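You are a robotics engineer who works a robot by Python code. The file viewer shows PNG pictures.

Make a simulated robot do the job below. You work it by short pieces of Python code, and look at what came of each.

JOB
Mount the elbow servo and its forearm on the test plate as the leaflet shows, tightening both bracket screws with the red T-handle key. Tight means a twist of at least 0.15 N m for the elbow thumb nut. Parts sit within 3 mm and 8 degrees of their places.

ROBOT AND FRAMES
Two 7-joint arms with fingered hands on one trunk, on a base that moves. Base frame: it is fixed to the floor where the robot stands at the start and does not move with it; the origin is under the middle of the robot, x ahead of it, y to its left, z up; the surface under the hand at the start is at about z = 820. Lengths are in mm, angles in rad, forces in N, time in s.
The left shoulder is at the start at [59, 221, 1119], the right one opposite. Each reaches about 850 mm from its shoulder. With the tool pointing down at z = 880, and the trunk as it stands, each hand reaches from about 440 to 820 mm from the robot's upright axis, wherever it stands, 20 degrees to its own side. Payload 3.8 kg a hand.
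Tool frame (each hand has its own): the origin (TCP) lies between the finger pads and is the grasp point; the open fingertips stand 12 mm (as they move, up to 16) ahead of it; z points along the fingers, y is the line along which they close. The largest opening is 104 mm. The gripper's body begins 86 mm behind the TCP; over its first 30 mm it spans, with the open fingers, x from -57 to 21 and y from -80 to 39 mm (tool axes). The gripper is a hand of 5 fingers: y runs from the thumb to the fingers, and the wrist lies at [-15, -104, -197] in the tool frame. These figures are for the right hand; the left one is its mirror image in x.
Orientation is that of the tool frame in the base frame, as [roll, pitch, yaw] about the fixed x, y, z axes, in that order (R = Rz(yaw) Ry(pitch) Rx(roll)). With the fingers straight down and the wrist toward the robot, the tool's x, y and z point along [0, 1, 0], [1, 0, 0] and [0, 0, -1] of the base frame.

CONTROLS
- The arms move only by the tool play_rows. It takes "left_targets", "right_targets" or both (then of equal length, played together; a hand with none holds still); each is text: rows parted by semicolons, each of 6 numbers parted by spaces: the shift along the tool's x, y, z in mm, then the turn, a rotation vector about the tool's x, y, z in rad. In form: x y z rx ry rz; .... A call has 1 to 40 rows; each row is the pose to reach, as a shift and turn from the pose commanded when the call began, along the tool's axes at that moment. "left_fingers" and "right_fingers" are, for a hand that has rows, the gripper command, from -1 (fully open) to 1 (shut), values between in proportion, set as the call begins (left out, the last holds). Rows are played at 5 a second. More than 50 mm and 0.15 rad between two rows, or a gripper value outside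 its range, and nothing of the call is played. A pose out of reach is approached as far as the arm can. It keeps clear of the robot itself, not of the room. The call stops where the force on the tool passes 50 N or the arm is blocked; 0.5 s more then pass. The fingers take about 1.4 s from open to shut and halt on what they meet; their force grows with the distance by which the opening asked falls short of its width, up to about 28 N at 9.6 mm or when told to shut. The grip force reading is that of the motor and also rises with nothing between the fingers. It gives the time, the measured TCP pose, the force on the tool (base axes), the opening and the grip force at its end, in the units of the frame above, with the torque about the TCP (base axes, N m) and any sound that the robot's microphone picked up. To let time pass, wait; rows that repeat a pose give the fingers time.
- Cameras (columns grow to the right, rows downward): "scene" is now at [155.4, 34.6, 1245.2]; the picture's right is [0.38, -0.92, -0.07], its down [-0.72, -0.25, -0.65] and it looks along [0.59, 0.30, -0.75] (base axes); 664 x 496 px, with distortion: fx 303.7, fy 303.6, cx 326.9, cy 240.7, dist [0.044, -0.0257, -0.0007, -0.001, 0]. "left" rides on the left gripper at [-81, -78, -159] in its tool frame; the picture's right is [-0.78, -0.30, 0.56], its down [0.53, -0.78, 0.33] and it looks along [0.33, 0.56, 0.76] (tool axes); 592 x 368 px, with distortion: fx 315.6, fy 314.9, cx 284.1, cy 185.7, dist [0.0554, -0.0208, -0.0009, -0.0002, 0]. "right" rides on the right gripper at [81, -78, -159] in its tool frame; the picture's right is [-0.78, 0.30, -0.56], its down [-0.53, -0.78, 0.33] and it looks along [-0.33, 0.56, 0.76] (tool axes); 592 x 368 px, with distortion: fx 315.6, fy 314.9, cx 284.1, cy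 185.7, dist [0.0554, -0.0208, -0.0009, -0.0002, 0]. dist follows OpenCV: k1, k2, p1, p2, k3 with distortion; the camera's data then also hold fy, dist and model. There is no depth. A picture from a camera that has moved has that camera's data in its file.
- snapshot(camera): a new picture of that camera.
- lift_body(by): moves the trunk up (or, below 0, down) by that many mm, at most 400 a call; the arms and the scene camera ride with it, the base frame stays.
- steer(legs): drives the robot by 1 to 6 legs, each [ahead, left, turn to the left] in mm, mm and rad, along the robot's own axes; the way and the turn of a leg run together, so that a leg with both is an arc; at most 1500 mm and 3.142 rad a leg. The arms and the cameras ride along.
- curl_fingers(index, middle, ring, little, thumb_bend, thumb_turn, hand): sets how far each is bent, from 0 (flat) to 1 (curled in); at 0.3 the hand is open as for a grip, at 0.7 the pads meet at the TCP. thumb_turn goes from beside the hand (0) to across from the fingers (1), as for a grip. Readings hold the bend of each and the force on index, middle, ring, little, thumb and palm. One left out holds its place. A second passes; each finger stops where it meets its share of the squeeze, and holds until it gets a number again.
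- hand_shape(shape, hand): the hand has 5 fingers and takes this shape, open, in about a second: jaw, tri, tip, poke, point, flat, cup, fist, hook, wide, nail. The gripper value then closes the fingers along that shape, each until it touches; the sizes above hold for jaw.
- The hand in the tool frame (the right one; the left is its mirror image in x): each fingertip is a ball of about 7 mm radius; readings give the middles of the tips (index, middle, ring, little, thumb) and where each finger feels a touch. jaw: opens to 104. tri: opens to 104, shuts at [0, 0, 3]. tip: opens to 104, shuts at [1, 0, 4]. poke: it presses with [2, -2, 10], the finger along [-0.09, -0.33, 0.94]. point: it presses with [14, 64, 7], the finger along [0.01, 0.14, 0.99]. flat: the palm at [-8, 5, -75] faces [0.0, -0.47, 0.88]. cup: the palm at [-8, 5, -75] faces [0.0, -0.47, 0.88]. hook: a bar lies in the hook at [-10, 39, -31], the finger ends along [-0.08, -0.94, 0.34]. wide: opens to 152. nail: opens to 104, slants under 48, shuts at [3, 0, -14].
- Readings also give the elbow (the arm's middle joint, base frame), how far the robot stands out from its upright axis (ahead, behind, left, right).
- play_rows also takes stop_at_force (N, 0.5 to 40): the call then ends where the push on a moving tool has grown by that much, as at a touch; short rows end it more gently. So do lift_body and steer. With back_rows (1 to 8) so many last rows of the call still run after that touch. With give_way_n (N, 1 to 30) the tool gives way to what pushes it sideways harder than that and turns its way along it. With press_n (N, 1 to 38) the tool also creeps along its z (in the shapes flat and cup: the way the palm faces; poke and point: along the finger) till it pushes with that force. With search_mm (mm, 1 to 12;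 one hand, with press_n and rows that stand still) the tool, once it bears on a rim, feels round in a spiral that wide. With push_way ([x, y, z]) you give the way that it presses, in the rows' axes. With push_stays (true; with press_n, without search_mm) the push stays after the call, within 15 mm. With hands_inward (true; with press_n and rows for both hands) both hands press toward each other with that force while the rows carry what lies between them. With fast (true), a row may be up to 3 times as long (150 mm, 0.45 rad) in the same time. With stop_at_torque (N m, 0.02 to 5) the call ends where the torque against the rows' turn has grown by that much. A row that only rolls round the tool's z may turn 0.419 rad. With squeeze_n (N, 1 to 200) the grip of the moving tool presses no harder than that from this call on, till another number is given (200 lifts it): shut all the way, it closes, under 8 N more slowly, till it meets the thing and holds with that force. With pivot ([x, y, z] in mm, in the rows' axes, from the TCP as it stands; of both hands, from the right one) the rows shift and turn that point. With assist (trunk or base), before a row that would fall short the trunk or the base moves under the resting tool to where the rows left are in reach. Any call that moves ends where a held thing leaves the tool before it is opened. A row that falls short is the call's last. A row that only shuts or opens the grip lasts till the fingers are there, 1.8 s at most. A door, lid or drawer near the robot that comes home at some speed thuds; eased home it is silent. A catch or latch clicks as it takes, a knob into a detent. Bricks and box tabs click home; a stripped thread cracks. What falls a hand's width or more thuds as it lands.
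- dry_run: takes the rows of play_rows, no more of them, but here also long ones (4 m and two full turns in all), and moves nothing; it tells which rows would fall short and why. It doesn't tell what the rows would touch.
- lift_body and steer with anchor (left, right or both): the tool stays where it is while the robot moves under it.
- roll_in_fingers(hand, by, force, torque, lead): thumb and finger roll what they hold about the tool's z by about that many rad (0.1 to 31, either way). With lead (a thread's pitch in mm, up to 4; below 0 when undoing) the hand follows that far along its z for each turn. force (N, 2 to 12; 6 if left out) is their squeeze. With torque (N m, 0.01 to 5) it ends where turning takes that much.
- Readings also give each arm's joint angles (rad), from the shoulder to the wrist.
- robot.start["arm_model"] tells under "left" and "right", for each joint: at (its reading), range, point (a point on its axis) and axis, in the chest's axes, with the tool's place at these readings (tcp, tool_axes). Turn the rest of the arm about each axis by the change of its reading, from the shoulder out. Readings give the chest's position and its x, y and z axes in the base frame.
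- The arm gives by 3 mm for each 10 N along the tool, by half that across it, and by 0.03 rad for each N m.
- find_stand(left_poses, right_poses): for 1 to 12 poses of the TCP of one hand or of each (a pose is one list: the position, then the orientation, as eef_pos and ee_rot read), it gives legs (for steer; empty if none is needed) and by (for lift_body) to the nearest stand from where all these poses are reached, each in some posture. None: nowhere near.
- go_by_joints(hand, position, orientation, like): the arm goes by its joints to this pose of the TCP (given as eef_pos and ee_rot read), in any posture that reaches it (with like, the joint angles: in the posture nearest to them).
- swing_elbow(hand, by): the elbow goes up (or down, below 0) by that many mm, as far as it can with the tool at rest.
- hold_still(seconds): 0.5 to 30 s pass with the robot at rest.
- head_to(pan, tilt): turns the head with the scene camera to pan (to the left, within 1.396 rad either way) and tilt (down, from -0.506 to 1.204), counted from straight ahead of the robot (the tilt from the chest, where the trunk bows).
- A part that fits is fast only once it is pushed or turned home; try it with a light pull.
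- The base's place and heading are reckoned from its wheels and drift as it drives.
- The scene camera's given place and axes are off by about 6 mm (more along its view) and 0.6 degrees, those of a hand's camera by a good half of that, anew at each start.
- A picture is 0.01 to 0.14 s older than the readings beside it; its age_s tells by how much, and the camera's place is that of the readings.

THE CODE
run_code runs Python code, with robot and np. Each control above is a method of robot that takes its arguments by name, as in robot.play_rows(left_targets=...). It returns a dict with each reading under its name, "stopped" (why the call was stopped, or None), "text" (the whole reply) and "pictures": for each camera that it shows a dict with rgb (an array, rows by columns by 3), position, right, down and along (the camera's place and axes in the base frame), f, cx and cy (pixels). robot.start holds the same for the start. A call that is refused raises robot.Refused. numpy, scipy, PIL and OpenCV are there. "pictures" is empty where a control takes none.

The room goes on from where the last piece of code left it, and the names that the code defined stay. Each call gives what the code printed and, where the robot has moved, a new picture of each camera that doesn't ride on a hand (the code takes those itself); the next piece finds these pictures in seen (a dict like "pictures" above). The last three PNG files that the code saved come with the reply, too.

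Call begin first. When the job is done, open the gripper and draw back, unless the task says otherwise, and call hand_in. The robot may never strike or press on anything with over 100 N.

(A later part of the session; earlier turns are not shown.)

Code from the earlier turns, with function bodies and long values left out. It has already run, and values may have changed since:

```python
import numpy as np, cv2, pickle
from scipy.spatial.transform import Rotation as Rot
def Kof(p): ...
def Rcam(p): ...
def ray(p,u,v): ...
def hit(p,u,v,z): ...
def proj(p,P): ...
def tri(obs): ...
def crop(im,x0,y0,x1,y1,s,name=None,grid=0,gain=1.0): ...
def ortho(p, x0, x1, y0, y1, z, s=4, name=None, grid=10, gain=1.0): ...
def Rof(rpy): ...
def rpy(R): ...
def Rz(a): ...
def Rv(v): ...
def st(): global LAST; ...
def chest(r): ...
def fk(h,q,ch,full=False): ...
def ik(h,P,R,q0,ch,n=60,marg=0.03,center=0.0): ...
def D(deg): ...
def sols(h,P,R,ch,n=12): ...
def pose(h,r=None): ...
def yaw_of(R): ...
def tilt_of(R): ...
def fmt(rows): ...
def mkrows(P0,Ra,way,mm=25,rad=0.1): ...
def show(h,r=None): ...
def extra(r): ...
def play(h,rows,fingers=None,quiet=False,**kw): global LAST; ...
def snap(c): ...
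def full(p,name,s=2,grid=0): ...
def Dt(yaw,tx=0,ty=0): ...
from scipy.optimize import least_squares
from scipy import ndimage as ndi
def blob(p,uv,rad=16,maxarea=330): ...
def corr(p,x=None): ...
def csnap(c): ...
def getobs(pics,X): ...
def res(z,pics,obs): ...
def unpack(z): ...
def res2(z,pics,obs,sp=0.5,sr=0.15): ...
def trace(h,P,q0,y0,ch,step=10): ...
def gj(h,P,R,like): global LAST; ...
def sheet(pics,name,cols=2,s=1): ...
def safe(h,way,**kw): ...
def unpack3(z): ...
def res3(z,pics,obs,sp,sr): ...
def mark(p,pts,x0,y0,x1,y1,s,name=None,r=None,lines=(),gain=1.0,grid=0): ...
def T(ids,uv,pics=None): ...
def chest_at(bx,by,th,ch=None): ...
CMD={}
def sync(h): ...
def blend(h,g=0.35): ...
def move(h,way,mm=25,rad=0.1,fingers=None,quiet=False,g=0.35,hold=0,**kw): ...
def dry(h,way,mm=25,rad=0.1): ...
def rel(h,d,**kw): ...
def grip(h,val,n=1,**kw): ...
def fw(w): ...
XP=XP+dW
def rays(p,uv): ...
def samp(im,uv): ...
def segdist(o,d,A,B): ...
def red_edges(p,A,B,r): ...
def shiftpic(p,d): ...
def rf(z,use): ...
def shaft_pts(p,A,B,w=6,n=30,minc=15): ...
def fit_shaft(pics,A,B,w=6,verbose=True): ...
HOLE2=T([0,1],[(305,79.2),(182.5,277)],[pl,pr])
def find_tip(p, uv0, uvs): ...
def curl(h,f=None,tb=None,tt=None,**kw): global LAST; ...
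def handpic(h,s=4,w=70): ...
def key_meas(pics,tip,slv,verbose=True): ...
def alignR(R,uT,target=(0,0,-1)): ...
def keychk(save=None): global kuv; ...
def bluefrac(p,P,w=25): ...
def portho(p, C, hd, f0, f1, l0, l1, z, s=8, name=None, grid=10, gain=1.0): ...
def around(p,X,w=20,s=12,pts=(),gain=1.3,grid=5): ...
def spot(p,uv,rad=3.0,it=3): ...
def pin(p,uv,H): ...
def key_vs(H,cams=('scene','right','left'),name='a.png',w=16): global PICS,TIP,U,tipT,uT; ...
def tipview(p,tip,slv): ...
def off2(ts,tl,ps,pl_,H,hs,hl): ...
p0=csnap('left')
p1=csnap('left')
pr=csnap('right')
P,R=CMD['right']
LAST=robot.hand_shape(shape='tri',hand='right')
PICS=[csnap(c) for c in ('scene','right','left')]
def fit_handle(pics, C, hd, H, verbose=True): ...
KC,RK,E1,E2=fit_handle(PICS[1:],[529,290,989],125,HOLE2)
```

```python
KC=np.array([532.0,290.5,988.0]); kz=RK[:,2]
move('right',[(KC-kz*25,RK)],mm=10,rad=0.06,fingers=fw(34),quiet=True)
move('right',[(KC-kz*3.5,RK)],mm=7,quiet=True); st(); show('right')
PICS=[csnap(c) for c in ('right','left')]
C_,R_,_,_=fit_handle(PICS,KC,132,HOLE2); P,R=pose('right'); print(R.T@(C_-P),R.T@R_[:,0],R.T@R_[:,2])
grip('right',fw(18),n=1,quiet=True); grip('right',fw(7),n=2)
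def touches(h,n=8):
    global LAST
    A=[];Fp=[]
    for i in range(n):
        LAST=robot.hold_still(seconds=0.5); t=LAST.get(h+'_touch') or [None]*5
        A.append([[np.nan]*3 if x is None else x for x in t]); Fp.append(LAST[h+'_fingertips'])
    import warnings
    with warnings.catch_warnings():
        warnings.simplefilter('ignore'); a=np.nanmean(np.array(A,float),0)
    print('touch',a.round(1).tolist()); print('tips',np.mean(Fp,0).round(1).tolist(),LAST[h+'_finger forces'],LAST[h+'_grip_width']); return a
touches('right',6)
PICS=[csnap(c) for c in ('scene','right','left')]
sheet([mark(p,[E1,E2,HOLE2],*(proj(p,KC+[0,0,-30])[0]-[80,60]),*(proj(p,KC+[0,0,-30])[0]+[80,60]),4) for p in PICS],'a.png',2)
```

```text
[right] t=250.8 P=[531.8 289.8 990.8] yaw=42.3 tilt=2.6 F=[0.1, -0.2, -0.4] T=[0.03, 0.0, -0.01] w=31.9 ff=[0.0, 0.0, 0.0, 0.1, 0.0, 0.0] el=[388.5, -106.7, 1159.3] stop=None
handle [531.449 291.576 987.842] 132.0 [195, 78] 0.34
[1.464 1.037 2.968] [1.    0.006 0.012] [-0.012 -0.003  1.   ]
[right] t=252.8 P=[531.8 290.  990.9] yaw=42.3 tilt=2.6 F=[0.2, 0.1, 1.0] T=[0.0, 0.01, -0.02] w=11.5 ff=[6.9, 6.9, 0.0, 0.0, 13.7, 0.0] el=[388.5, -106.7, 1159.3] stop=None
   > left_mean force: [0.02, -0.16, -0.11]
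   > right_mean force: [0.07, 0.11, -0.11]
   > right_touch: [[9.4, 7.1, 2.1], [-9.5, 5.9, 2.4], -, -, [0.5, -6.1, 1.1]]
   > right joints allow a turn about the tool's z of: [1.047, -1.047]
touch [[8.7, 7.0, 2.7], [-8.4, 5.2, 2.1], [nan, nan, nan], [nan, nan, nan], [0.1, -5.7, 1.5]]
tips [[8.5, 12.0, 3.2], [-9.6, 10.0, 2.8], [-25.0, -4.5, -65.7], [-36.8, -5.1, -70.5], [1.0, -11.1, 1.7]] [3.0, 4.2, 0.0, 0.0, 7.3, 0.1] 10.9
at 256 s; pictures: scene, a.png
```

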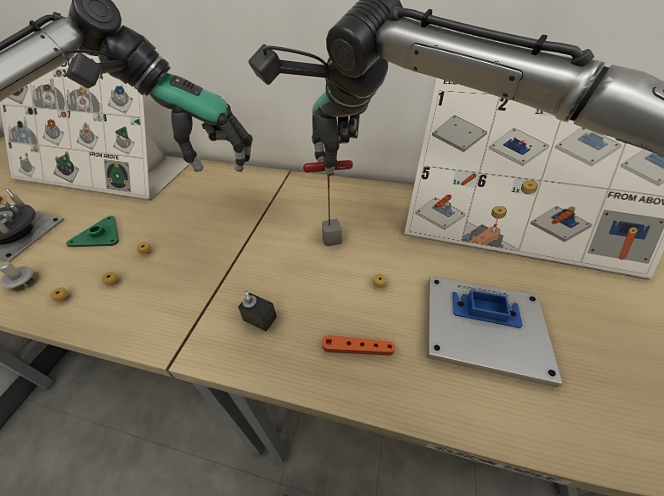

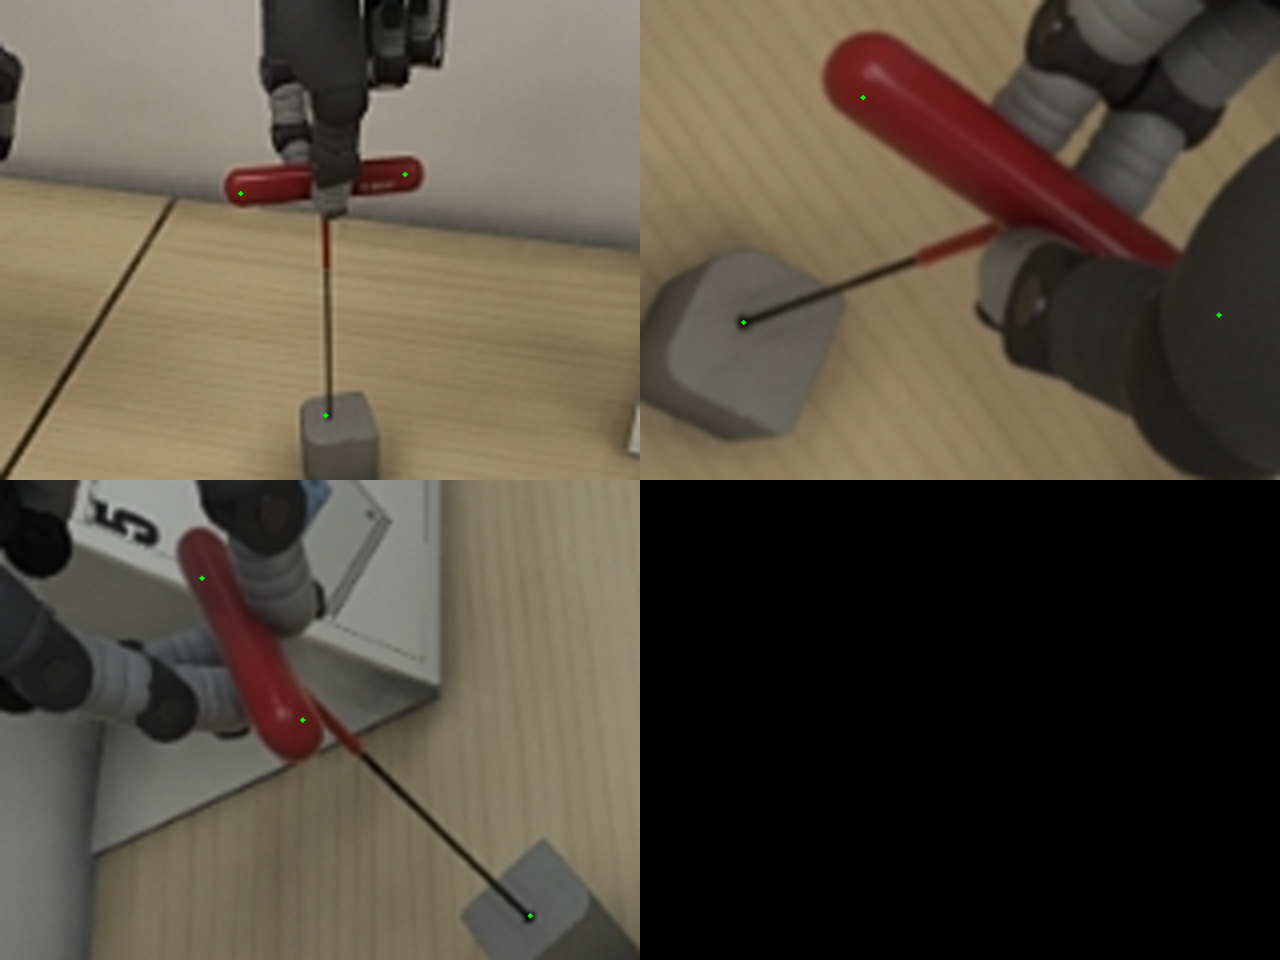

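```python
rel('right',-kz*12,mm=4,g=0,quiet=True); rel('right',[0,0,38],mm=6,g=0)
P,R=pose('right'); kuv=[proj(csnap('right'),P+R@[0,0,159])[0],proj(csnap('right'),P+R@[0,0,48])[0]]
def watch(n,dt=0.5):
    global LAST,kuv
    for i in range(n):
        LAST=robot.hold_still(seconds=dt); pr=csnap('right'); r=find_tip(pr,kuv[0],kuv[1])
        if r[0] is not None: kuv=[r[0],r[0]-r[2]*70]
        t=LAST.get('right_touch') or [None]*5
        print(LAST['time_s'],None if r[0] is None else r[0].round(2),r[2].round(3),LAST['right_grip_width'],LAST['right_finger forces'],[None if x is None else x[2] for x in t])
watch(12,1.0)
crop(csnap('right'),170,170,370,330,4,'a.png')
```

```text
[right] t=258.7 P=[ 531.6  289.6 1041.2] yaw=42.3 tilt=2.7 F=[-0.1, -0.6, -0.8] T=[0.0, -0.02, -0.01] w=10.6 ff=[3.8, 5.3, 0.0, 0.0, 9.1, 0.0] el=[384.3, -98.7, 1184.3] stop=None
   > right_touch: [[9.8, 7.5, 1.7], [-8.7, 5.5, 2.3], -, -, [0.6, -6.5, 2.1]]
   > right joints allow a turn about the tool's z of: [1.047, -1.047]
259.7 [196.66 275.44] [-0.936  0.351] 10.6 [4.2, 5.5, 0.1, 0.0, 9.5, 0.0] [2.3, 1.5, None, None, 1.7]
260.7 [199.95 276.71] [-0.929  0.369] 10.2 [4.3, 6.3, 0.0, 0.1, 10.5, 0.0] [2.7, 2.0, None, None, 1.9]
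261.7 [198.2  274.12] [-0.941  0.337] 10.1 [3.9, 4.9, 0.0, 0.1, 8.7, 0.1] [2.2, 1.6, None, None, 2.1]
262.7 [198.39 274.07] [-0.941  0.339] 10.2 [4.0, 4.7, 0.0, 0.1, 8.4, 0.0] [1.5, 2.3, None, None, 2.0]
263.7 [198.27 274.11] [-0.941  0.339] 10.2 [4.1, 4.8, 0.1, 0.0, 8.4, 0.1] [1.9, 1.4, None, None, 2.0]
264.7 [198.39 274.07] [-0.941  0.339] 10.2 [4.0, 4.7, 0.0, 0.0, 8.5, 0.0] [1.9, 2.4, None, None, 2.2]
265.7 [198.34 274.07] [-0.941  0.339] 10.2 [4.1, 4.7, 0.1, 0.0, 8.5, 0.1] [2.1, 2.1, None, None, 1.9]
266.7 [198.25 274.08] [-0.941  0.338] 10.2 [4.0, 4.7, 0.1, 0.0, 8.3, 0.0] [1.2, 2.7, None, None, 1.8]
267.7 [198.21 274.11] [-0.941  0.338] 10.2 [4.0, 4.7, 0.0, 0.0, 8.4, 0.0] [2.3, 2.1, None, None, 1.9]
268.7 [198.33 274.08] [-0.941  0.339] 10.2 [4.0, 4.8, 0.1, 0.1, 8.4, 0.0] [2.2, 1.9, None, None, 2.4]
269.7 [198.35 274.05] [-0.941  0.338] 10.2 [3.9, 4.7, 0.0, 0.0, 8.4, 0.0] [1.7, 2.0, None, None, 2.7]
270.7 [198.38 274.04] [-0.941  0.338] 10.2 [4.0, 4.7, 0.0, 0.1, 8.4, 0.0] [2.0, 2.3, None, None, 2.4]
at 271 s; pictures: scene, a.png
```

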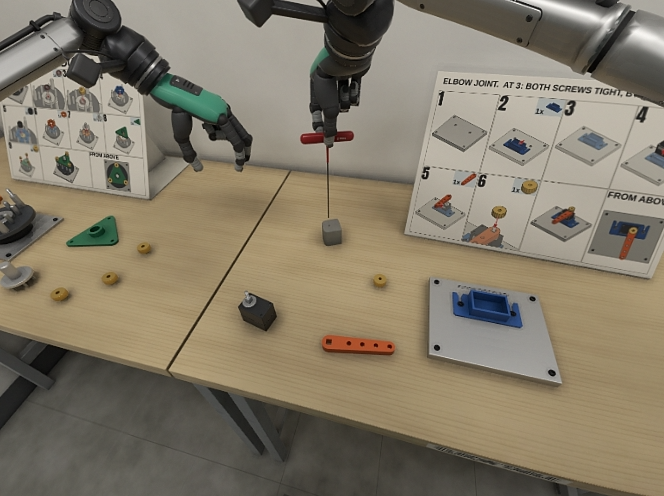

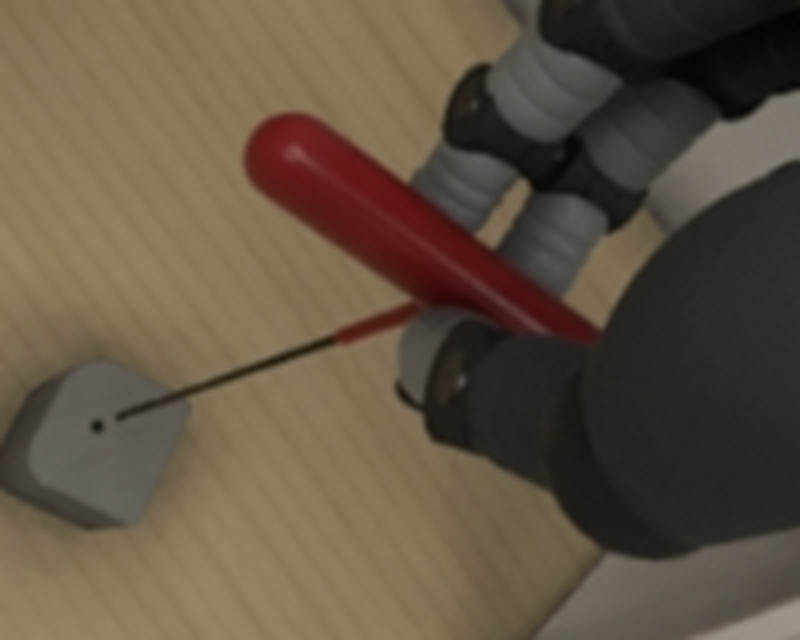

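```python
P,R=pose('right'); PICS=[csnap(c) for c in ('scene','right','left')]
TIP,U=key_meas(PICS,P+R@[0,0,159],P+R@[0,0,48]); tipT=R.T@(TIP-P); uT=R.T@U; print(tipT,uT,tipT-uT*157)
HOLE3=HOLE2.copy(); S1=XP[4].copy(); S2=XP[5].copy()
def keypose(S,yaw,dz):
    R=alignR(D(yaw),uT); return np.array([S[0],S[1],S[2]+dz])-R@tipT,R
safe('right',[(CMD['right'][0]+[0,0,20],None),keypose(S1,60,65)],mm=15,rad=0.06)
safe('right',[keypose(S1,110,55),keypose(S1,165,45)],mm=15,rad=0.1); print(LAST['right_joint angles'])
for y0,y1 in((165,200),(165,0)):
    print(dry('right',[keypose(S1,y,2) for y in np.linspace(y0,y1,4)],30,0.14)['text'].split('\n')[0])
LAST=robot.head_to(pan=-0.3,tilt=0.75)
watch(2,1.0)
```

```text
tip [527.089 289.728 878.694] [0.5, 0.74, 0.42] dir [-0.031 -0.006 -0.999] [array([328.2, 217.4]), array([198.9, 273.9]), array([315.3, 110.5])]
[ -1.709   2.952 162.82 ] [-0.013  0.007  1.   ] [0.285 1.837 5.837]
[right] t=275.5 P=[ 481.9   19.8 1063.5] yaw=59.8 tilt=0.9 F=[-0.6, 0.9, -0.2] T=[0.03, -0.01, -0.01] w=10.2 ff=[3.9, 4.5, 0.0, 0.1, 8.3, 0.1] el=[343.5, -372.9, 1159.8] stop=None
   > right_touch: [[8.2, 7.7, 2.0], [-9.7, 4.6, 2.2], -, -, [-0.3, -5.9, 1.8]]
   > right joints allow a turn about the tool's z of: [3.142, -2.967]
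[right] t=279.7 P=[ 486.    22.  1045.1] yaw=165.0 tilt=0.7 F=[0.4, -0.2, -1.1] T=[0.01, 0.02, 0.02] w=10.1 ff=[3.8, 4.6, 0.0, 0.0, 8.4, 0.0] el=[400.0, -245.8, 1163.1] stop=None
   > right_touch: [[9.8, 7.1, 1.7], [-9.1, 5.1, 1.8], -, -, [0.9, -6.0, 2.2]]
   > right joints allow a turn about the tool's z of: [4.887, -1.222]
[1.785, 0.522, -1.356, 1.272, 2.213, -1.95, -1.639]
every row is in reach
every row is in reach
282.0 [198.03 274.41] [-0.941  0.338] 10.1 [3.8, 4.6, 0.0, 0.0, 8.3, 0.1] [2.2, 1.7, None, None, 2.1]
283.0 [198.07 274.48] [-0.941  0.339] 10.1 [3.8, 4.5, 0.0, 0.0, 8.3, 0.0] [2.3, 2.2, None, None, 2.1]
at 283 s; pictures: scene
```

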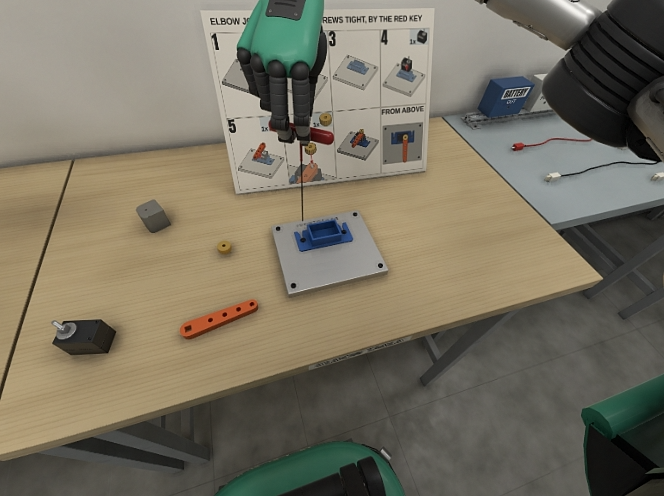

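```python
rel('left',[0,0,-30],quiet=True); LAST=robot.hand_shape(shape='fist',hand='left')
safe('left',[([500,300,930],D(-70)),([528,140,900],D(-80)),([525,128,855],D(-80))],mm=20); print(LAST['left_joint angles'])
safe('right',[keypose(S1,190,30),keypose(S1,190,14)],mm=8,rad=0.08); print(LAST['right_joint angles']); st()
PICS=[csnap(c) for c in ('scene','right','left')]
sheet(PICS[1:],'b.png')
sheet([around(p,S1+[0,0,3],20,12,[S1]) for p in PICS],'a.png',3)
```

```text
[left] t=290.2 P=[525.  127.  856.8] yaw=-79.8 tilt=0.3 F=[-0.2, 0.0, -0.8] T=[-0.02, 0.01, -0.03] w=0.1 ff=[0.0, 0.1, 0.1, 0.1, 0.0, 0.0] el=[225.2, 384.5, 1064.2] stop=None
   > right_touch: [[9.8, 7.6, 1.6], [-8.6, 4.8, 1.9], -, -, [-0.4, -6.5, 1.8]]
   > left joints allow a turn about the tool's z of: [0.873, -1.92]
[1.424, 0.403, -1.372, 1.265, 1.792, -1.143, -0.942]
[right] t=292.3 P=[ 485.    22.8 1011.6] yaw=-170.0 tilt=1.1 F=[0.3, 0.2, -0.1] T=[-0.01, 0.03, 0.02] w=10.8 ff=[3.9, 5.4, 0.1, 0.0, 9.2, 0.0] el=[396.2, -214.1, 1196.1] stop=None
   > right_touch: [[8.6, 7.4, 1.5], [-8.2, 5.0, 2.3], -, -, [1.3, -6.0, 1.6]]
   > right joints allow a turn about the tool's z of: [5.411, -0.873]
[1.911, 0.417, -1.693, 1.213, 2.271, -1.986, -2.135]
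at 293 s; pictures: scene, b.png, a.png
```

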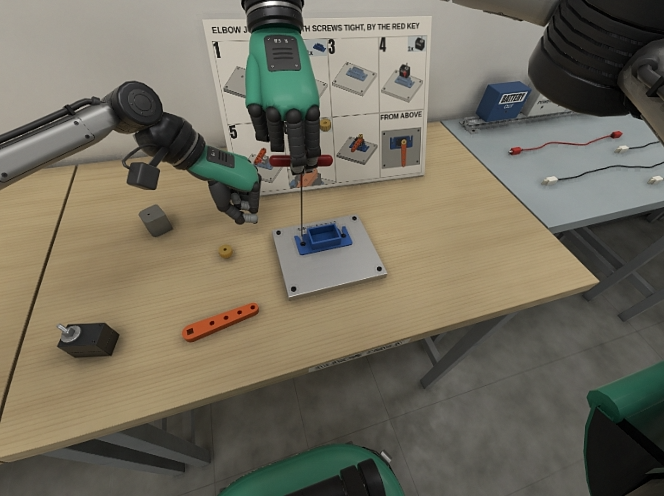

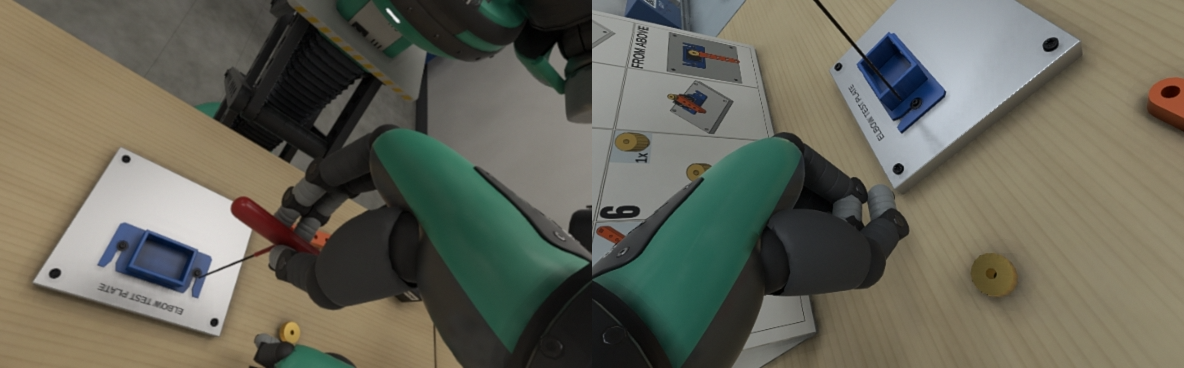

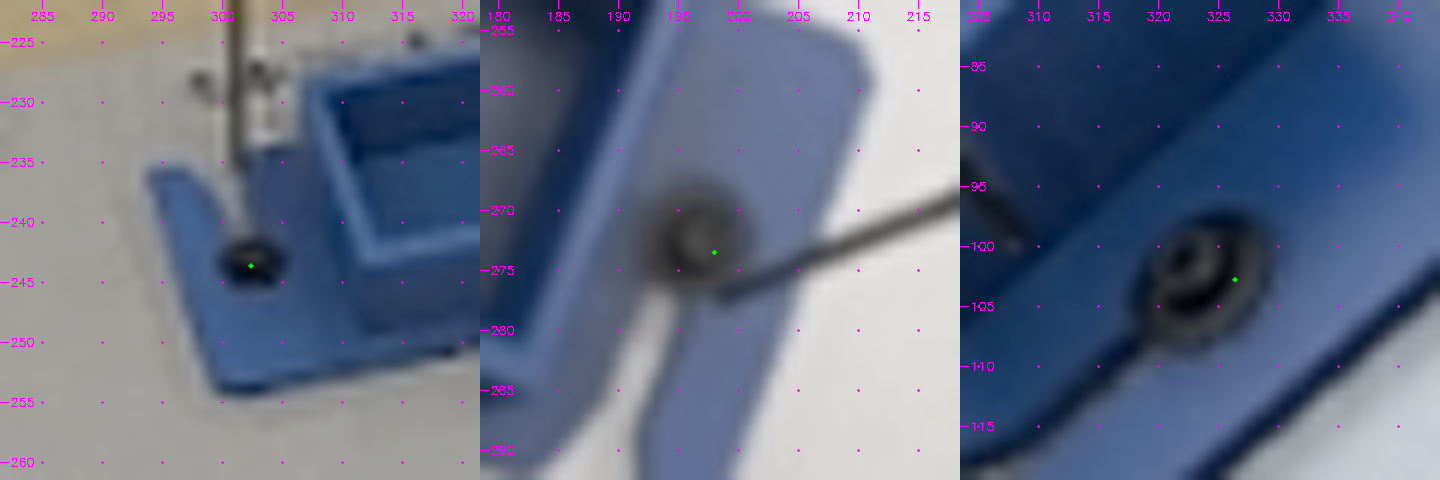

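```python
src8=r'''
def washer(p,S,avoid=None,r=4.55,search=5.0):
    im=p['rgb'].astype(float);F=ndi.gaussian_filter(2*im[...,2]-im[...,0],0.5)
    ang=np.radians(np.arange(0,360,10));dirs=np.c_[np.cos(ang),np.sin(ang),0*ang];S=np.array(S,float)
    c0=proj(p,S)[0];ring=proj(p,S+dirs*r)-c0
    ok=np.ones(len(ang),bool)
    best=None
    for du in np.arange(-search,search+.1,0.5):
        for dv in np.arange(-search,search+.1,0.5):
            c=c0+[du,dv];v=np.mean(np.clip(samp(F,c+ring*1.25)-samp(F,c+ring*0.8),-20,60))
            if best is None or v>best[0]: best=(v,c)
    c=best[1];ln=np.linalg.norm(ring,axis=1);un=ring/ln[:,None]
    for it in range(3):
        t=np.arange(-2,2.01,0.125);q=c+ring[:,None]+un[:,None]*t[None,:,None];v=samp(F,q);g=np.clip(np.gradient(v,axis=1),0,None)
        g=np.clip(g-0.4*g.max(1,keepdims=True),0,None);w=v[:,-4:].mean(1)-v[:,:6].mean(1);e=(g*t).sum(1)/(g.sum(1)+1e-9);m=w>15
        if avoid is not None:
            a,d=avoid;pp=c+ring-a;m&=~((np.abs(pp@np.array([-d[1],d[0]]))<2.5)&((c+ring-c)@d<0))
        if m.sum()<8: return c,0
        s=least_squares(lambda z:np.r_[(un@z[:2]+z[2]-e)[m],0.5*z[2]],np.zeros(3),loss='soft_l1',f_scale=0.15);c=c+s.x[:2]
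    return c,int(m.sum())
def line_plane(p,tip,top,wtip=10,wtop=6):
    g=p['rgb'].astype(float)[...,1];H,W=g.shape
    X=np.linspace(top,tip,60)[:57];uv=proj(p,X);m=(uv[:,0]>10)&(uv[:,0]<W-10)&(uv[:,1]>4)&(uv[:,1]<H-6);uv=uv[m];f=np.linspace(0,1,len(uv))
    t=uv[-1]-uv[0];t/=np.linalg.norm(t);n=np.array([-t[1],t[0]]);best=None;lg=np.log(g+8)
    for a in np.arange(-wtop,wtop+.1,0.5):
        for b in np.arange(-wtip,wtip+.1,0.5):
            q=uv+(a+(b-a)*f)[:,None]*n;v=np.mean(np.clip(np.minimum(samp(lg,q+3*n),samp(lg,q-3*n))-samp(lg,q),-0.1,0.6))
            if best is None or v>best[0]: best=(v,q)
    pts=[];s=np.linspace(-3.5,3.5,29)
    for q in best[1]:
        v=np.mean([samp(g,q+k*t+s[:,None]*n) for k in(-.7,0,.7)],0);l,r=v[0],v[-1]
        if min(l,r)<45 or max(l,r)/min(l,r)>1.3: continue
        w=1-v/np.linspace(l,r,29)
        if w.max()<0.25: continue
        w=np.clip(w-0.35*w.max(),0,None);pts.append(q+n*(w@s/w.sum()))
    pts=np.array(pts)
    if len(pts)<6: return None
    o,d=rays(p,pts);wt=np.ones(len(d))
    for it in range(6):
        N=np.linalg.svd(d*wt[:,None])[2][-1];e=d@N*p['f'];wt=1/np.sqrt(1+(e/0.15)**2)
    return N,pts,t,np.median(np.abs(e))
def key_off(S,cams=('scene','right','left'),name='a.png',w=14,update=True,verbose=True):
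    global PICS,tipT,uT
    P,R=pose('right');PICS=[csnap(c) for c in cams];tip=P+R@tipT;top=P+R@(tipT-uT*108);A=[];b=[];Ns=[];out=[];info=[]
    for p in PICS:
        L=line_plane(p,tip,top)
        if L is None: out.append(around(p,S,w,int(240/w),gain=1.6)); continue
        N,pts,t,e=L
        c,nw=washer(p,S,(pts[-1],t));q=pin(p,c,S);wgt={'scene':0.5,'right':0.8,'left':1.0}[p['cam']]
        off=N@(q['position']-S)/np.linalg.norm(N[:2]);nh=N[:2]/np.linalg.norm(N[:2])
        A.append(nh*wgt);b.append(off*wgt);Ns.append(N);info.append(f"{p['cam']}: n={nh.round(2)} off={off:.2f} pts={len(pts)} e={e:.2f} nw={nw}")
        ang=np.radians(np.arange(0,361,20));ring=S+4.55*np.c_[np.cos(ang),np.sin(ang),0*ang]
        base=S+np.r_[nh*off,0];uu=R@uT;uu=uu-N*(N@uu)
        uv=proj(q,S)[0];out.append(mark(q,[S],uv[0]-w,uv[1]-w,uv[0]+w,uv[1]+w,int(240/w),lines=[ring,[base-uu*12,base-uu*60]],gain=1.6,grid=5))
    d=np.linalg.lstsq(np.array(A),np.array(b),rcond=None)[0];u=np.linalg.svd(np.array(Ns))[2][-1];u*=-np.sign(u[2])
    if verbose:
        for i in info: print('  ',i)
    print('offset',d.round(2),'res',(np.array(A)@d-b).round(2),'dir',u,'tip dz',round(tip[2]-S[2],1))
    if update:
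        tipT=R.T@(np.r_[S[:2]+d,S[2]]+u*(tip[2]-S[2])/u[2]-P);uT=R.T@u
    if name: sheet(out,name,3)
    return np.r_[d,0]
'''
open('h8.py','w').write(src8); exec(src8)
S1[2]=836.5;S2[2]=836.5
d=key_off(S1); print(tipT,uT)
```

```text
scene: n=[ 0.03 -1.  ] off=-2.20 pts=51 e=0.01 nw=23
   right: n=[-0.56 -0.83] off=-5.44 pts=45 e=0.03 nw=30
offset [6.16 2.4 ] res [ 0. -0.] dir [ 0.025  0.012 -1.   ] tip dz 12.4
[ -2.814  -2.696 162.878] [-0.02  -0.014  1.   ]
at 293 s; pictures: a.png
```

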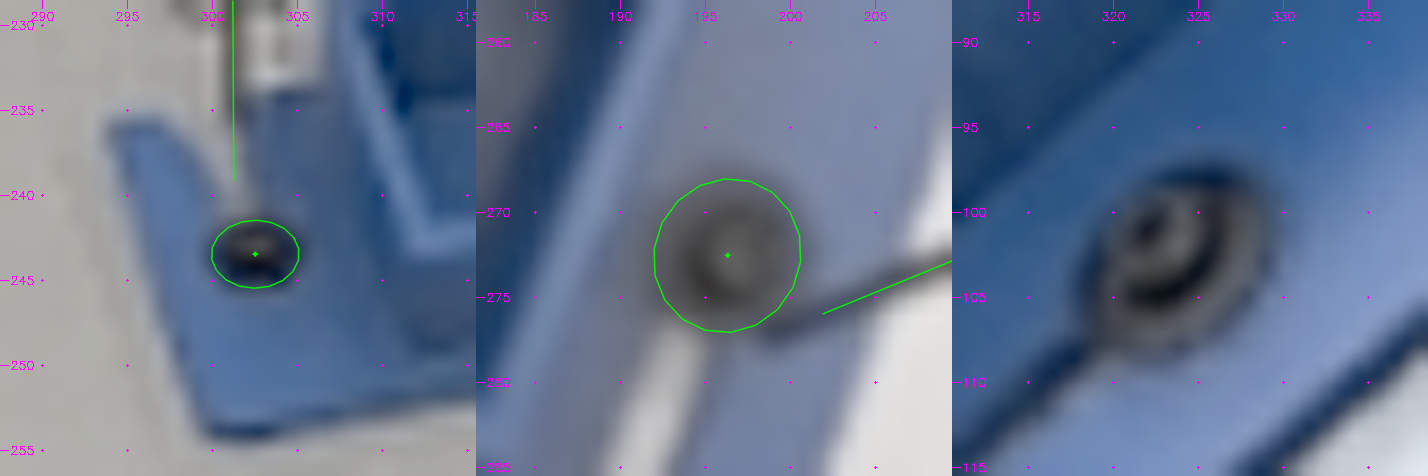

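```python
d=key_off(S1,name=None)
def correct(d,dz=0,align=True):
    P,R=CMD['right'];Rn=alignR(R,uT) if align else R
    move('right',[(P+R@tipT-Rn@tipT-d+[0,0,dz],Rn)],mm=3,rad=0.02,g=0,quiet=True)
correct(d,-3); st(); d=key_off(S1); print(tipT,uT)
```

```text
scene: n=[ 0.03 -1.  ] off=-2.20 pts=55 e=0.01 nw=24
   right: n=[0.56 0.83] off=5.47 pts=41 e=0.03 nw=31
   left: n=[0.95 0.32] off=6.70 pts=28 e=0.02 nw=36
offset [6.26 2.38] res [ 0.01  0.01 -0.  ] dir [ 0.027  0.012 -1.   ] tip dz 12.4
   scene: n=[-0.04  1.  ] off=-1.16 pts=46 e=0.05 nw=22
   right: n=[0.57 0.82] off=-1.16 pts=43 e=0.02 nw=29
   left: n=[0.95 0.31] off=-0.87 pts=26 e=0.02 nw=31
offset [-0.54 -1.1 ] res [ 0.04 -0.04  0.02] dir [ 0.003 -0.006 -1.   ] tip dz 10.1
[ -2.779  -2.705 162.881] [-0.01  -0.014  1.   ]
at 294 s; pictures: scene, a.png
```

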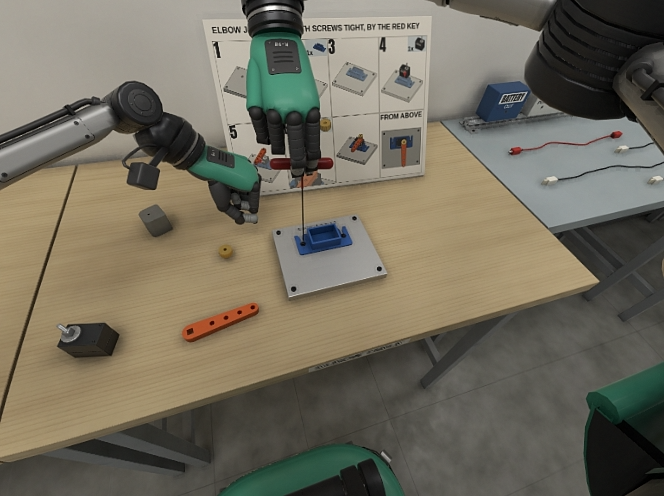

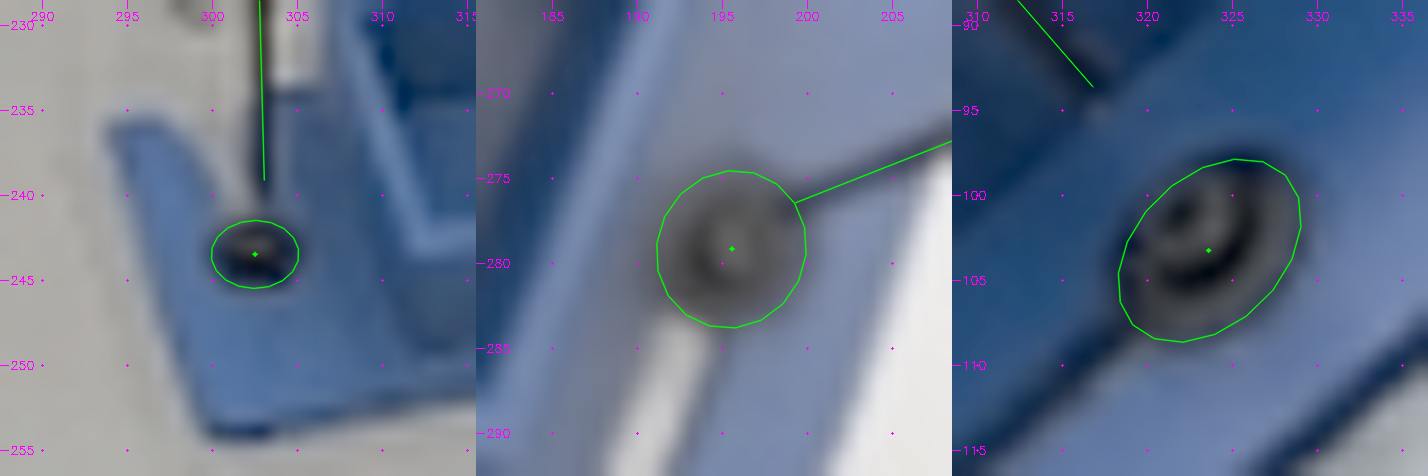

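```python
correct(d,-5,align=False); st(); d=key_off(S1)
if np.linalg.norm(d)>0.25:
    correct(d,0,align=False); st(); d=key_off(S1)
```

```text
scene: n=[-0.05  1.  ] off=-2.20 pts=43 e=0.06 nw=24
   right: n=[0.58 0.82] off=-1.29 pts=44 e=0.02 nw=28
   left: n=[0.95 0.32] off=0.36 pts=28 e=0.02 nw=32
offset [ 1.1  -2.27] res [-0.06  0.06 -0.03] dir [ 0.005 -0.016 -1.   ] tip dz 5.5
   scene: n=[ 0.04 -1.  ] off=-2.99 pts=46 e=0.02 nw=24
   right: n=[0.57 0.82] off=1.17 pts=44 e=0.03 nw=29
   left: n=[0.95 0.31] off=-0.51 pts=27 e=0.01 nw=31
offset [-1.48  2.65] res [ 0.14  0.14 -0.07] dir [-0.002  0.002 -1.   ] tip dz 6.2
at 297 s; pictures: scene, a.png
```

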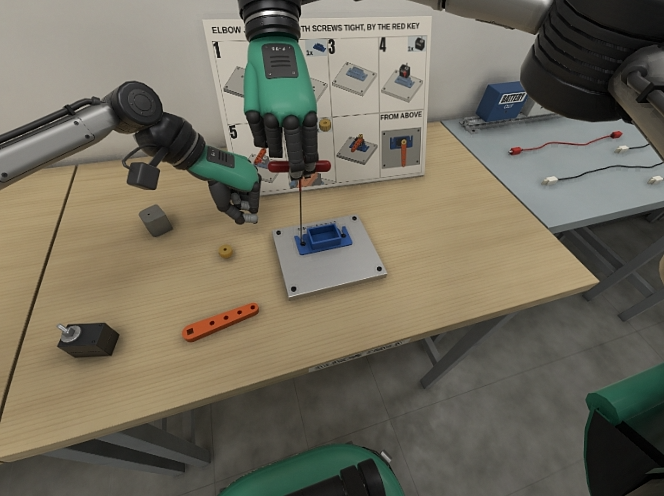

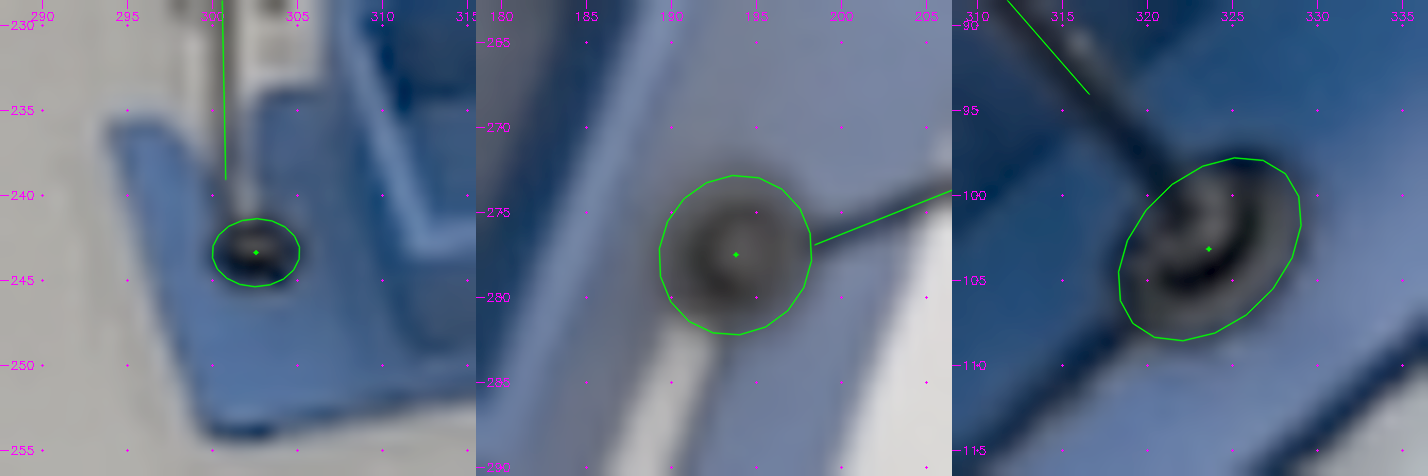

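```python
def inhand():
    P,R=pose('right');p=[q for q in PICS if q['cam']=='right'][0];L=line_plane(p,P+R@tipT,P+R@(tipT-uT*108));pts=L[1];c=np.polyfit(pts[:,0],pts[:,1],1)
    return round(float(np.polyval(c,200)),2)
def logst():
    P,R=pose('right');Pc,Rc=CMD['right']
    print('     t',LAST['time_s'],'inhand',inhand(),'P-Pc',(P-Pc).round(1),'rot err',(Rot.from_matrix(R@Rc.T).as_rotvec()*1000).round(1),'q',LAST['right_joint angles'],LAST['right_finger forces'][:2],LAST['right_force'])
logst()
for i in range(5):
    correct(d*0.8,0,align=False); d=key_off(S1,verbose=False); logst()
    if np.linalg.norm(d)<0.3: break
```

```text
t 296.6 inhand 276.29 P-Pc [ 0.4 -0.8  1.3] rot err [ 3.5 -2.4 -2.8] q [1.892, 0.405, -1.689, 1.201, 2.276, -1.991, -2.129] [3.2, 4.8] [0.3, -0.2, -0.6]
offset [1.55 5.4 ] res [-0.14  0.13  0.06] dir [ 0.011  0.023 -1.   ] tip dz 5.5
     t 297.1 inhand 280.7 P-Pc [-0.1  0.   0.6] rot err [ 5.5 -2.1 -2.8] q [1.89, 0.405, -1.691, 1.196, 2.272, -1.993, -2.135] [3.2, 4.7] [0.8, -0.8, 0.0]
offset [ 1.5  -1.84] res [-0.06 -0.06 -0.03] dir [ 0.021  0.006 -1.   ] tip dz 5.0
     t 298.0 inhand 279.21 P-Pc [0.5 0.9 0.1] rot err [ 3.5 -2.4 -2.8] q [1.892, 0.424, -1.688, 1.22, 2.272, -1.991, -2.129] [5.0, 6.3] [0.3, -0.8, -0.6]
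offset [-2.23 -1.19] res [ 0.05 -0.05  0.02] dir [-0.002  0.004 -1.   ] tip dz 6.2
     t 298.7 inhand 276.7 P-Pc [0.1 0.5 1.3] rot err [ 3.5 -2.4 -2.8] q [1.89, 0.422, -1.688, 1.22, 2.272, -1.99, -2.126] [2.8, 3.8] [-0.6, -0.3, -0.3]
offset [2.87 4.64] res [-0.07 -0.06 -0.03] dir [ 0.022  0.031 -0.999] tip dz 4.6
     t 299.2 inhand 283.0 P-Pc [ 0.2  1.  -0.3] rot err [ 3.5 -2.4 -4.8] q [1.888, 0.414, -1.686, 1.206, 2.269, -1.993, -2.131] [4.6, 6.2] [-0.3, -0.8, -0.8]
offset [-0.14 -3.36] res [-0.06  0.06 -0.03] dir [ 0.017  0.01  -1.   ] tip dz 5.9
     t 300.1 inhand 279.46 P-Pc [-0.5  0.7  1. ] rot err [ 5.5 -2.1 -2.8] q [1.888, 0.435, -1.682, 1.234, 2.271, -1.99, -2.122] [4.0, 4.9] [1.0, -0.8, -0.1]
at 300 s; pictures: scene, a.png
```

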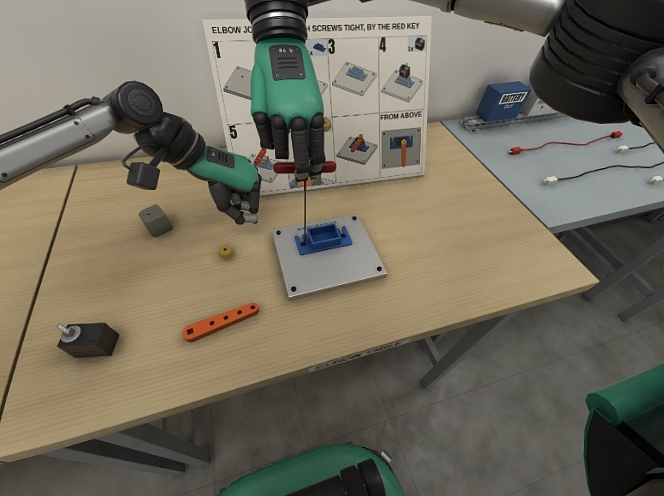

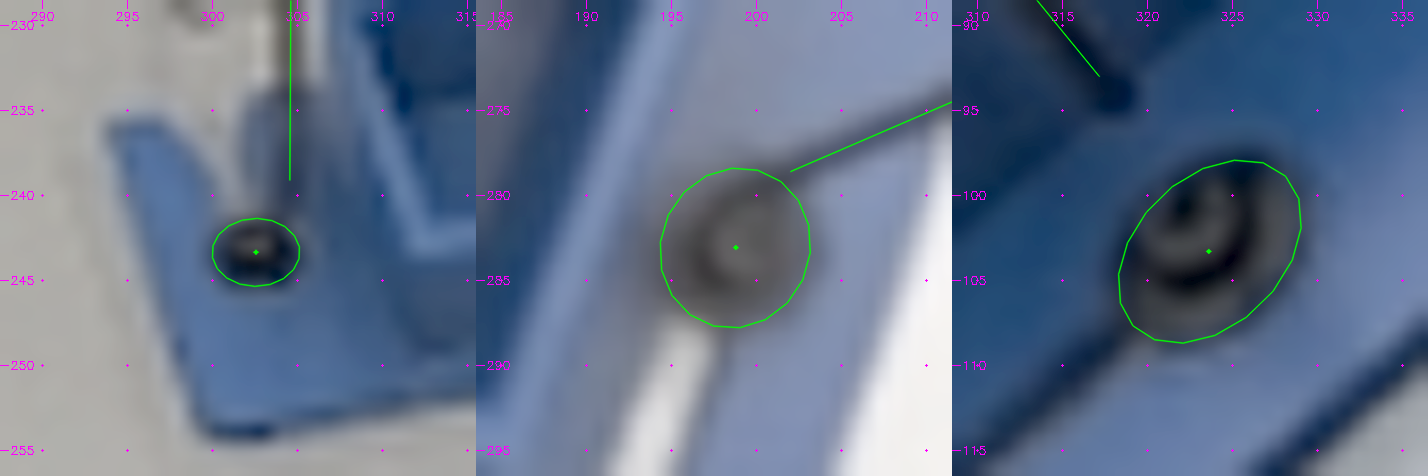

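```python
for i in range(14):
    LAST=robot.hold_still(seconds=0.6); PICS=[csnap('right')]
    print(LAST['time_s'],inhand(),LAST['right_grip_width'],LAST['right_finger forces'],LAST['right_gripper_force'],[LAST['right_fingertips'][k] for k in(0,1,4)],[None if x is None else x[2] for x in LAST['right_touch']])
```

```text
300.7 278.41 9.7 [3.6, 5.6, 0.0, 0.1, 9.2, 0.0] 12.4 [[8.9, 12.3, 3.2], [-7.9, 10.5, 3.8], [0.8, -10.9, 2.6]] [3.8, 2.3, None, None, 2.2]
301.3 279.25 9.9 [3.3, 4.8, 0.1, 0.0, 7.9, 0.0] 8.3 [[7.8, 10.6, 3.2], [-7.9, 10.5, 3.8], [-0.6, -12.0, 3.0]] [3.0, 2.1, None, None, 1.4]
301.9 278.6 9.4 [2.3, 4.0, 0.1, 0.0, 6.3, 0.0] 7.6 [[8.7, 11.3, 3.8], [-8.8, 10.7, 2.8], [-0.6, -12.0, 3.0]] [3.4, 2.1, None, None, 1.9]
302.5 276.52 11.8 [2.9, 4.7, 0.0, 0.0, 7.6, 0.1] 13.0 [[8.2, 12.8, 3.5], [-8.3, 10.3, 2.8], [-0.1, -11.8, 2.2]] [2.8, 2.0, None, None, 0.8]
303.1 277.22 9.7 [3.7, 5.3, 0.1, 0.0, 8.9, 0.0] 9.0 [[8.5, 10.3, 2.8], [-8.3, 10.3, 2.8], [1.2, -11.5, 3.4]] [2.1, 2.2, None, None, 2.2]
303.7 279.51 9.8 [2.9, 4.6, 0.1, 0.0, 7.7, 0.0] 7.4 [[7.8, 11.2, 4.2], [-8.6, 10.1, 2.6], [1.2, -11.5, 3.4]] [2.9, 3.0, None, None, 1.9]
304.3 279.56 9.0 [2.5, 3.8, 0.0, 0.0, 6.5, 0.0] 6.9 [[9.9, 11.5, 4.6], [-8.3, 10.0, 2.3], [1.2, -11.5, 3.4]] [3.9, 1.3, None, None, 1.4]
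304.9 274.84 10.3 [1.3, 2.6, 0.1, 0.0, 3.8, 0.0] 7.6 [[7.7, 11.7, 3.5], [-9.1, 10.2, 2.6], [-0.7, -12.5, 3.3]] [1.9, 1.8, None, None, 1.6]
305.5 272.66 8.9 [2.8, 4.3, 0.0, 0.1, 6.8, 0.1] 5.6 [[8.5, 11.7, 2.9], [-7.9, 10.0, 3.8], [2.2, -11.4, 3.4]] [1.9, 2.9, None, None, 2.5]
306.1 272.77 8.5 [2.0, 3.0, 0.0, 0.0, 4.9, 0.0] 4.3 [[9.7, 11.7, 2.3], [-9.3, 10.3, 3.8], [2.2, -11.4, 3.4]] [3.8, 3.0, None, None, 1.9]
306.7 276.3 7.9 [2.8, 3.8, 0.0, 0.0, 6.8, 0.0] 5.9 [[9.0, 11.2, 3.4], [-7.4, 10.2, 4.2], [2.2, -11.4, 3.4]] [2.8, 3.6, None, None, 1.4]
307.3 273.74 9.4 [1.6, 2.3, 0.0, 0.0, 3.7, 0.0] 6.4 [[9.0, 12.5, 3.5], [-9.1, 10.1, 3.1], [0.2, -13.3, 2.9]] [2.6, 2.1, None, None, 2.0]
307.9 274.83 9.5 [2.3, 3.5, 0.0, 0.1, 5.6, 0.0] 6.7 [[7.4, 12.2, 3.2], [-8.0, 9.6, 2.6], [0.9, -12.4, 2.7]] [2.5, 2.3, None, None, 1.7]
308.5 274.83 9.5 [2.2, 3.5, 0.0, 0.0, 5.7, 0.0] 6.5 [[7.4, 12.2, 3.2], [-8.0, 9.6, 2.6], [0.9, -12.4, 2.7]] [3.4, 3.1, None, None, 2.4]
at 308 s; pictures: scene
```

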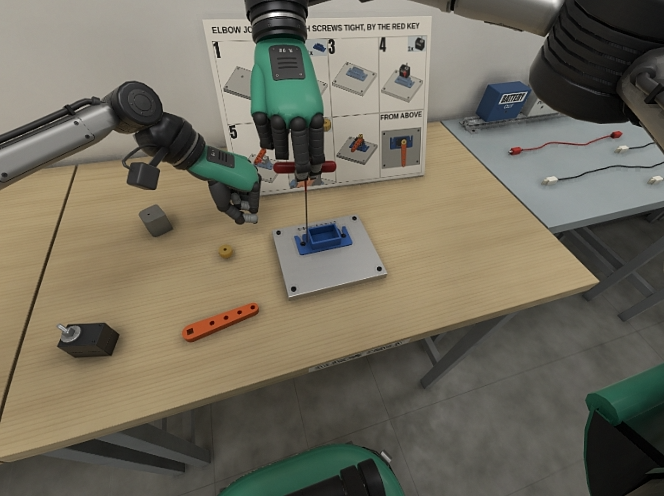

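```python
def calm(maxn=30,need=2):
    global LAST,PICS
    prev=None;k=0
    for i in range(maxn):
        LAST=robot.hold_still(seconds=0.6); cur=([LAST['right_fingertips'][j] for j in(0,1,4)],LAST['right_grip_width'])
        k=k+1 if cur==prev else 0; prev=cur
        if k>=need: print('calm after',i+1,LAST['right_finger forces']); return True
    print('not calm',LAST['right_finger forces']); return False
calm()
d=key_off(S1,verbose=False); logst()
for i in range(4):
    correct(d,0,align=(i==0)); d=key_off(S1,verbose=False); logst()
    if np.linalg.norm(d)<0.3: break
```

```text
calm after 3 [2.3, 3.6, 0.1, 0.0, 5.7, 0.0]
offset [-2.   -7.54] res [ 0.04 -0.04  0.02] dir [ 0.004 -0.015 -1.   ] tip dz 5.8
     t 310.3 inhand 274.83 P-Pc [-0.5  0.8  0.9] rot err [ 3.5 -2.4 -2.8] q [1.888, 0.435, -1.684, 1.234, 2.271, -1.991, -2.122] [2.3, 3.6] [-0.1, 0.0, -0.5]
offset [ 0.18 -1.25] res [ 0.09 -0.1   0.05] dir [ 0.006 -0.007 -1.   ] tip dz 6.4
     t 310.9 inhand 274.91 P-Pc [-0.4 -0.8  1.5] rot err [-3.5 -4.2 -1.8] q [1.885, 0.424, -1.677, 1.215, 2.269, -1.99, -2.135] [2.3, 3.5] [-0.3, -0.1, -0.5]
offset [0.44 0.12] res [-0.07 -0.07  0.03] dir [ 0.004 -0.001 -1.   ] tip dz 5.2
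     t 311.3 inhand 274.88 P-Pc [ 0.9 -0.6  0.3] rot err [-3.5 -4.2 -1.8] q [1.883, 0.419, -1.677, 1.21, 2.267, -1.988, -2.135] [2.4, 3.5] [-0.2, -0.7, 0.4]
offset [-0.18  0.25] res [0.04 0.05 0.02] dir [ 0.005 -0.004 -1.   ] tip dz 4.5
     t 311.8 inhand 274.89 P-Pc [ 1.1  0.2 -0.4] rot err [-3.5 -4.2 -1.8] q [1.883, 0.421, -1.676, 1.213, 2.269, -1.988, -2.133] [2.3, 3.6] [-0.2, -0.2, 0.4]
offset [-0.15  0.37] res [ 0.03  0.03 -0.02] dir [ 0.005 -0.004 -1.   ] tip dz 4.6
     t 312.1 inhand 274.88 P-Pc [ 1.1  0.5 -0.3] rot err [-3.5 -4.2 -1.8] q [1.883, 0.421, -1.676, 1.213, 2.269, -1.988, -2.133] [2.2, 3.5] [-0.8, 0.5, -0.4]
at 312 s; pictures: scene, a.png
```

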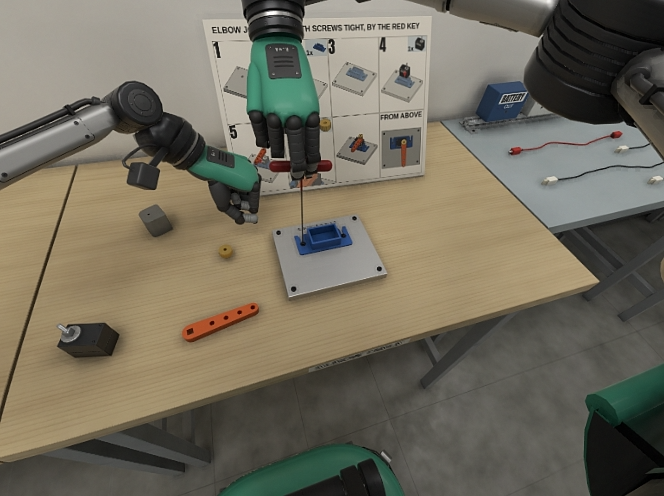

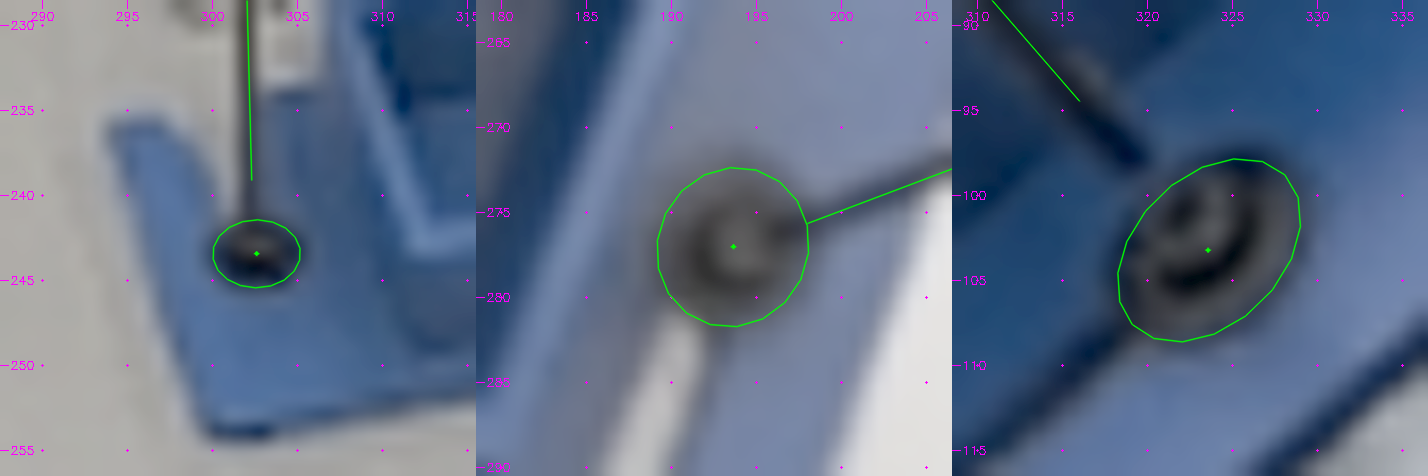

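```python
ims=[]
for i in range(5):
    correct(d*0.7,-1.2,align=False); LAST=robot.hold_still(seconds=0.5); d=key_off(S1,verbose=False,name=None); logst(); print('     z cmd',CMD['right'][0][2].round(2))
    ims.append(around(PICS[2],S1,11,20,gain=2.0))
    if LAST['right_force'][2]>1.2 or np.linalg.norm(d)>1.0: break
sheet(ims,'a.png',3)
```

```text
offset [0.29 0.28] res [-0.01 -0.01  0.  ] dir [ 0.006 -0.005 -1.   ] tip dz 4.9
     t 313.1 inhand 274.83 P-Pc [-0.   0.8  1.2] rot err [-3.5 -4.2 -1.8] q [1.881, 0.419, -1.677, 1.213, 2.267, -1.986, -2.135] [2.4, 3.5] [-0.4, -0.3, -0.7]
     z cmd 1003.2
offset [-0.07  0.43] res [ 0. -0. -0.] dir [ 0.006 -0.005 -1.   ] tip dz 3.8
     t 314.3 inhand 274.87 P-Pc [-0.1  1.2  1.3] rot err [-3.5 -4.2 -1.8] q [1.88, 0.421, -1.677, 1.215, 2.265, -1.984, -2.133] [2.4, 3.5] [0.1, 0.4, -0.7]
     z cmd 1002.0
offset [-1.3   2.72] res [-0.03  0.03  0.02] dir [-0.007  0.015 -1.   ] tip dz 0.6
     t 315.4 inhand 276.47 P-Pc [ 0.7  0.3 -0.7] rot err [-3.5 -4.2 -1.8] q [1.878, 0.422, -1.677, 1.215, 2.264, -1.984, -2.136] [2.6, 3.8] [-0.1, 0.2, -0.2]
     z cmd 1000.8
at 315 s; pictures: scene, a.png
```

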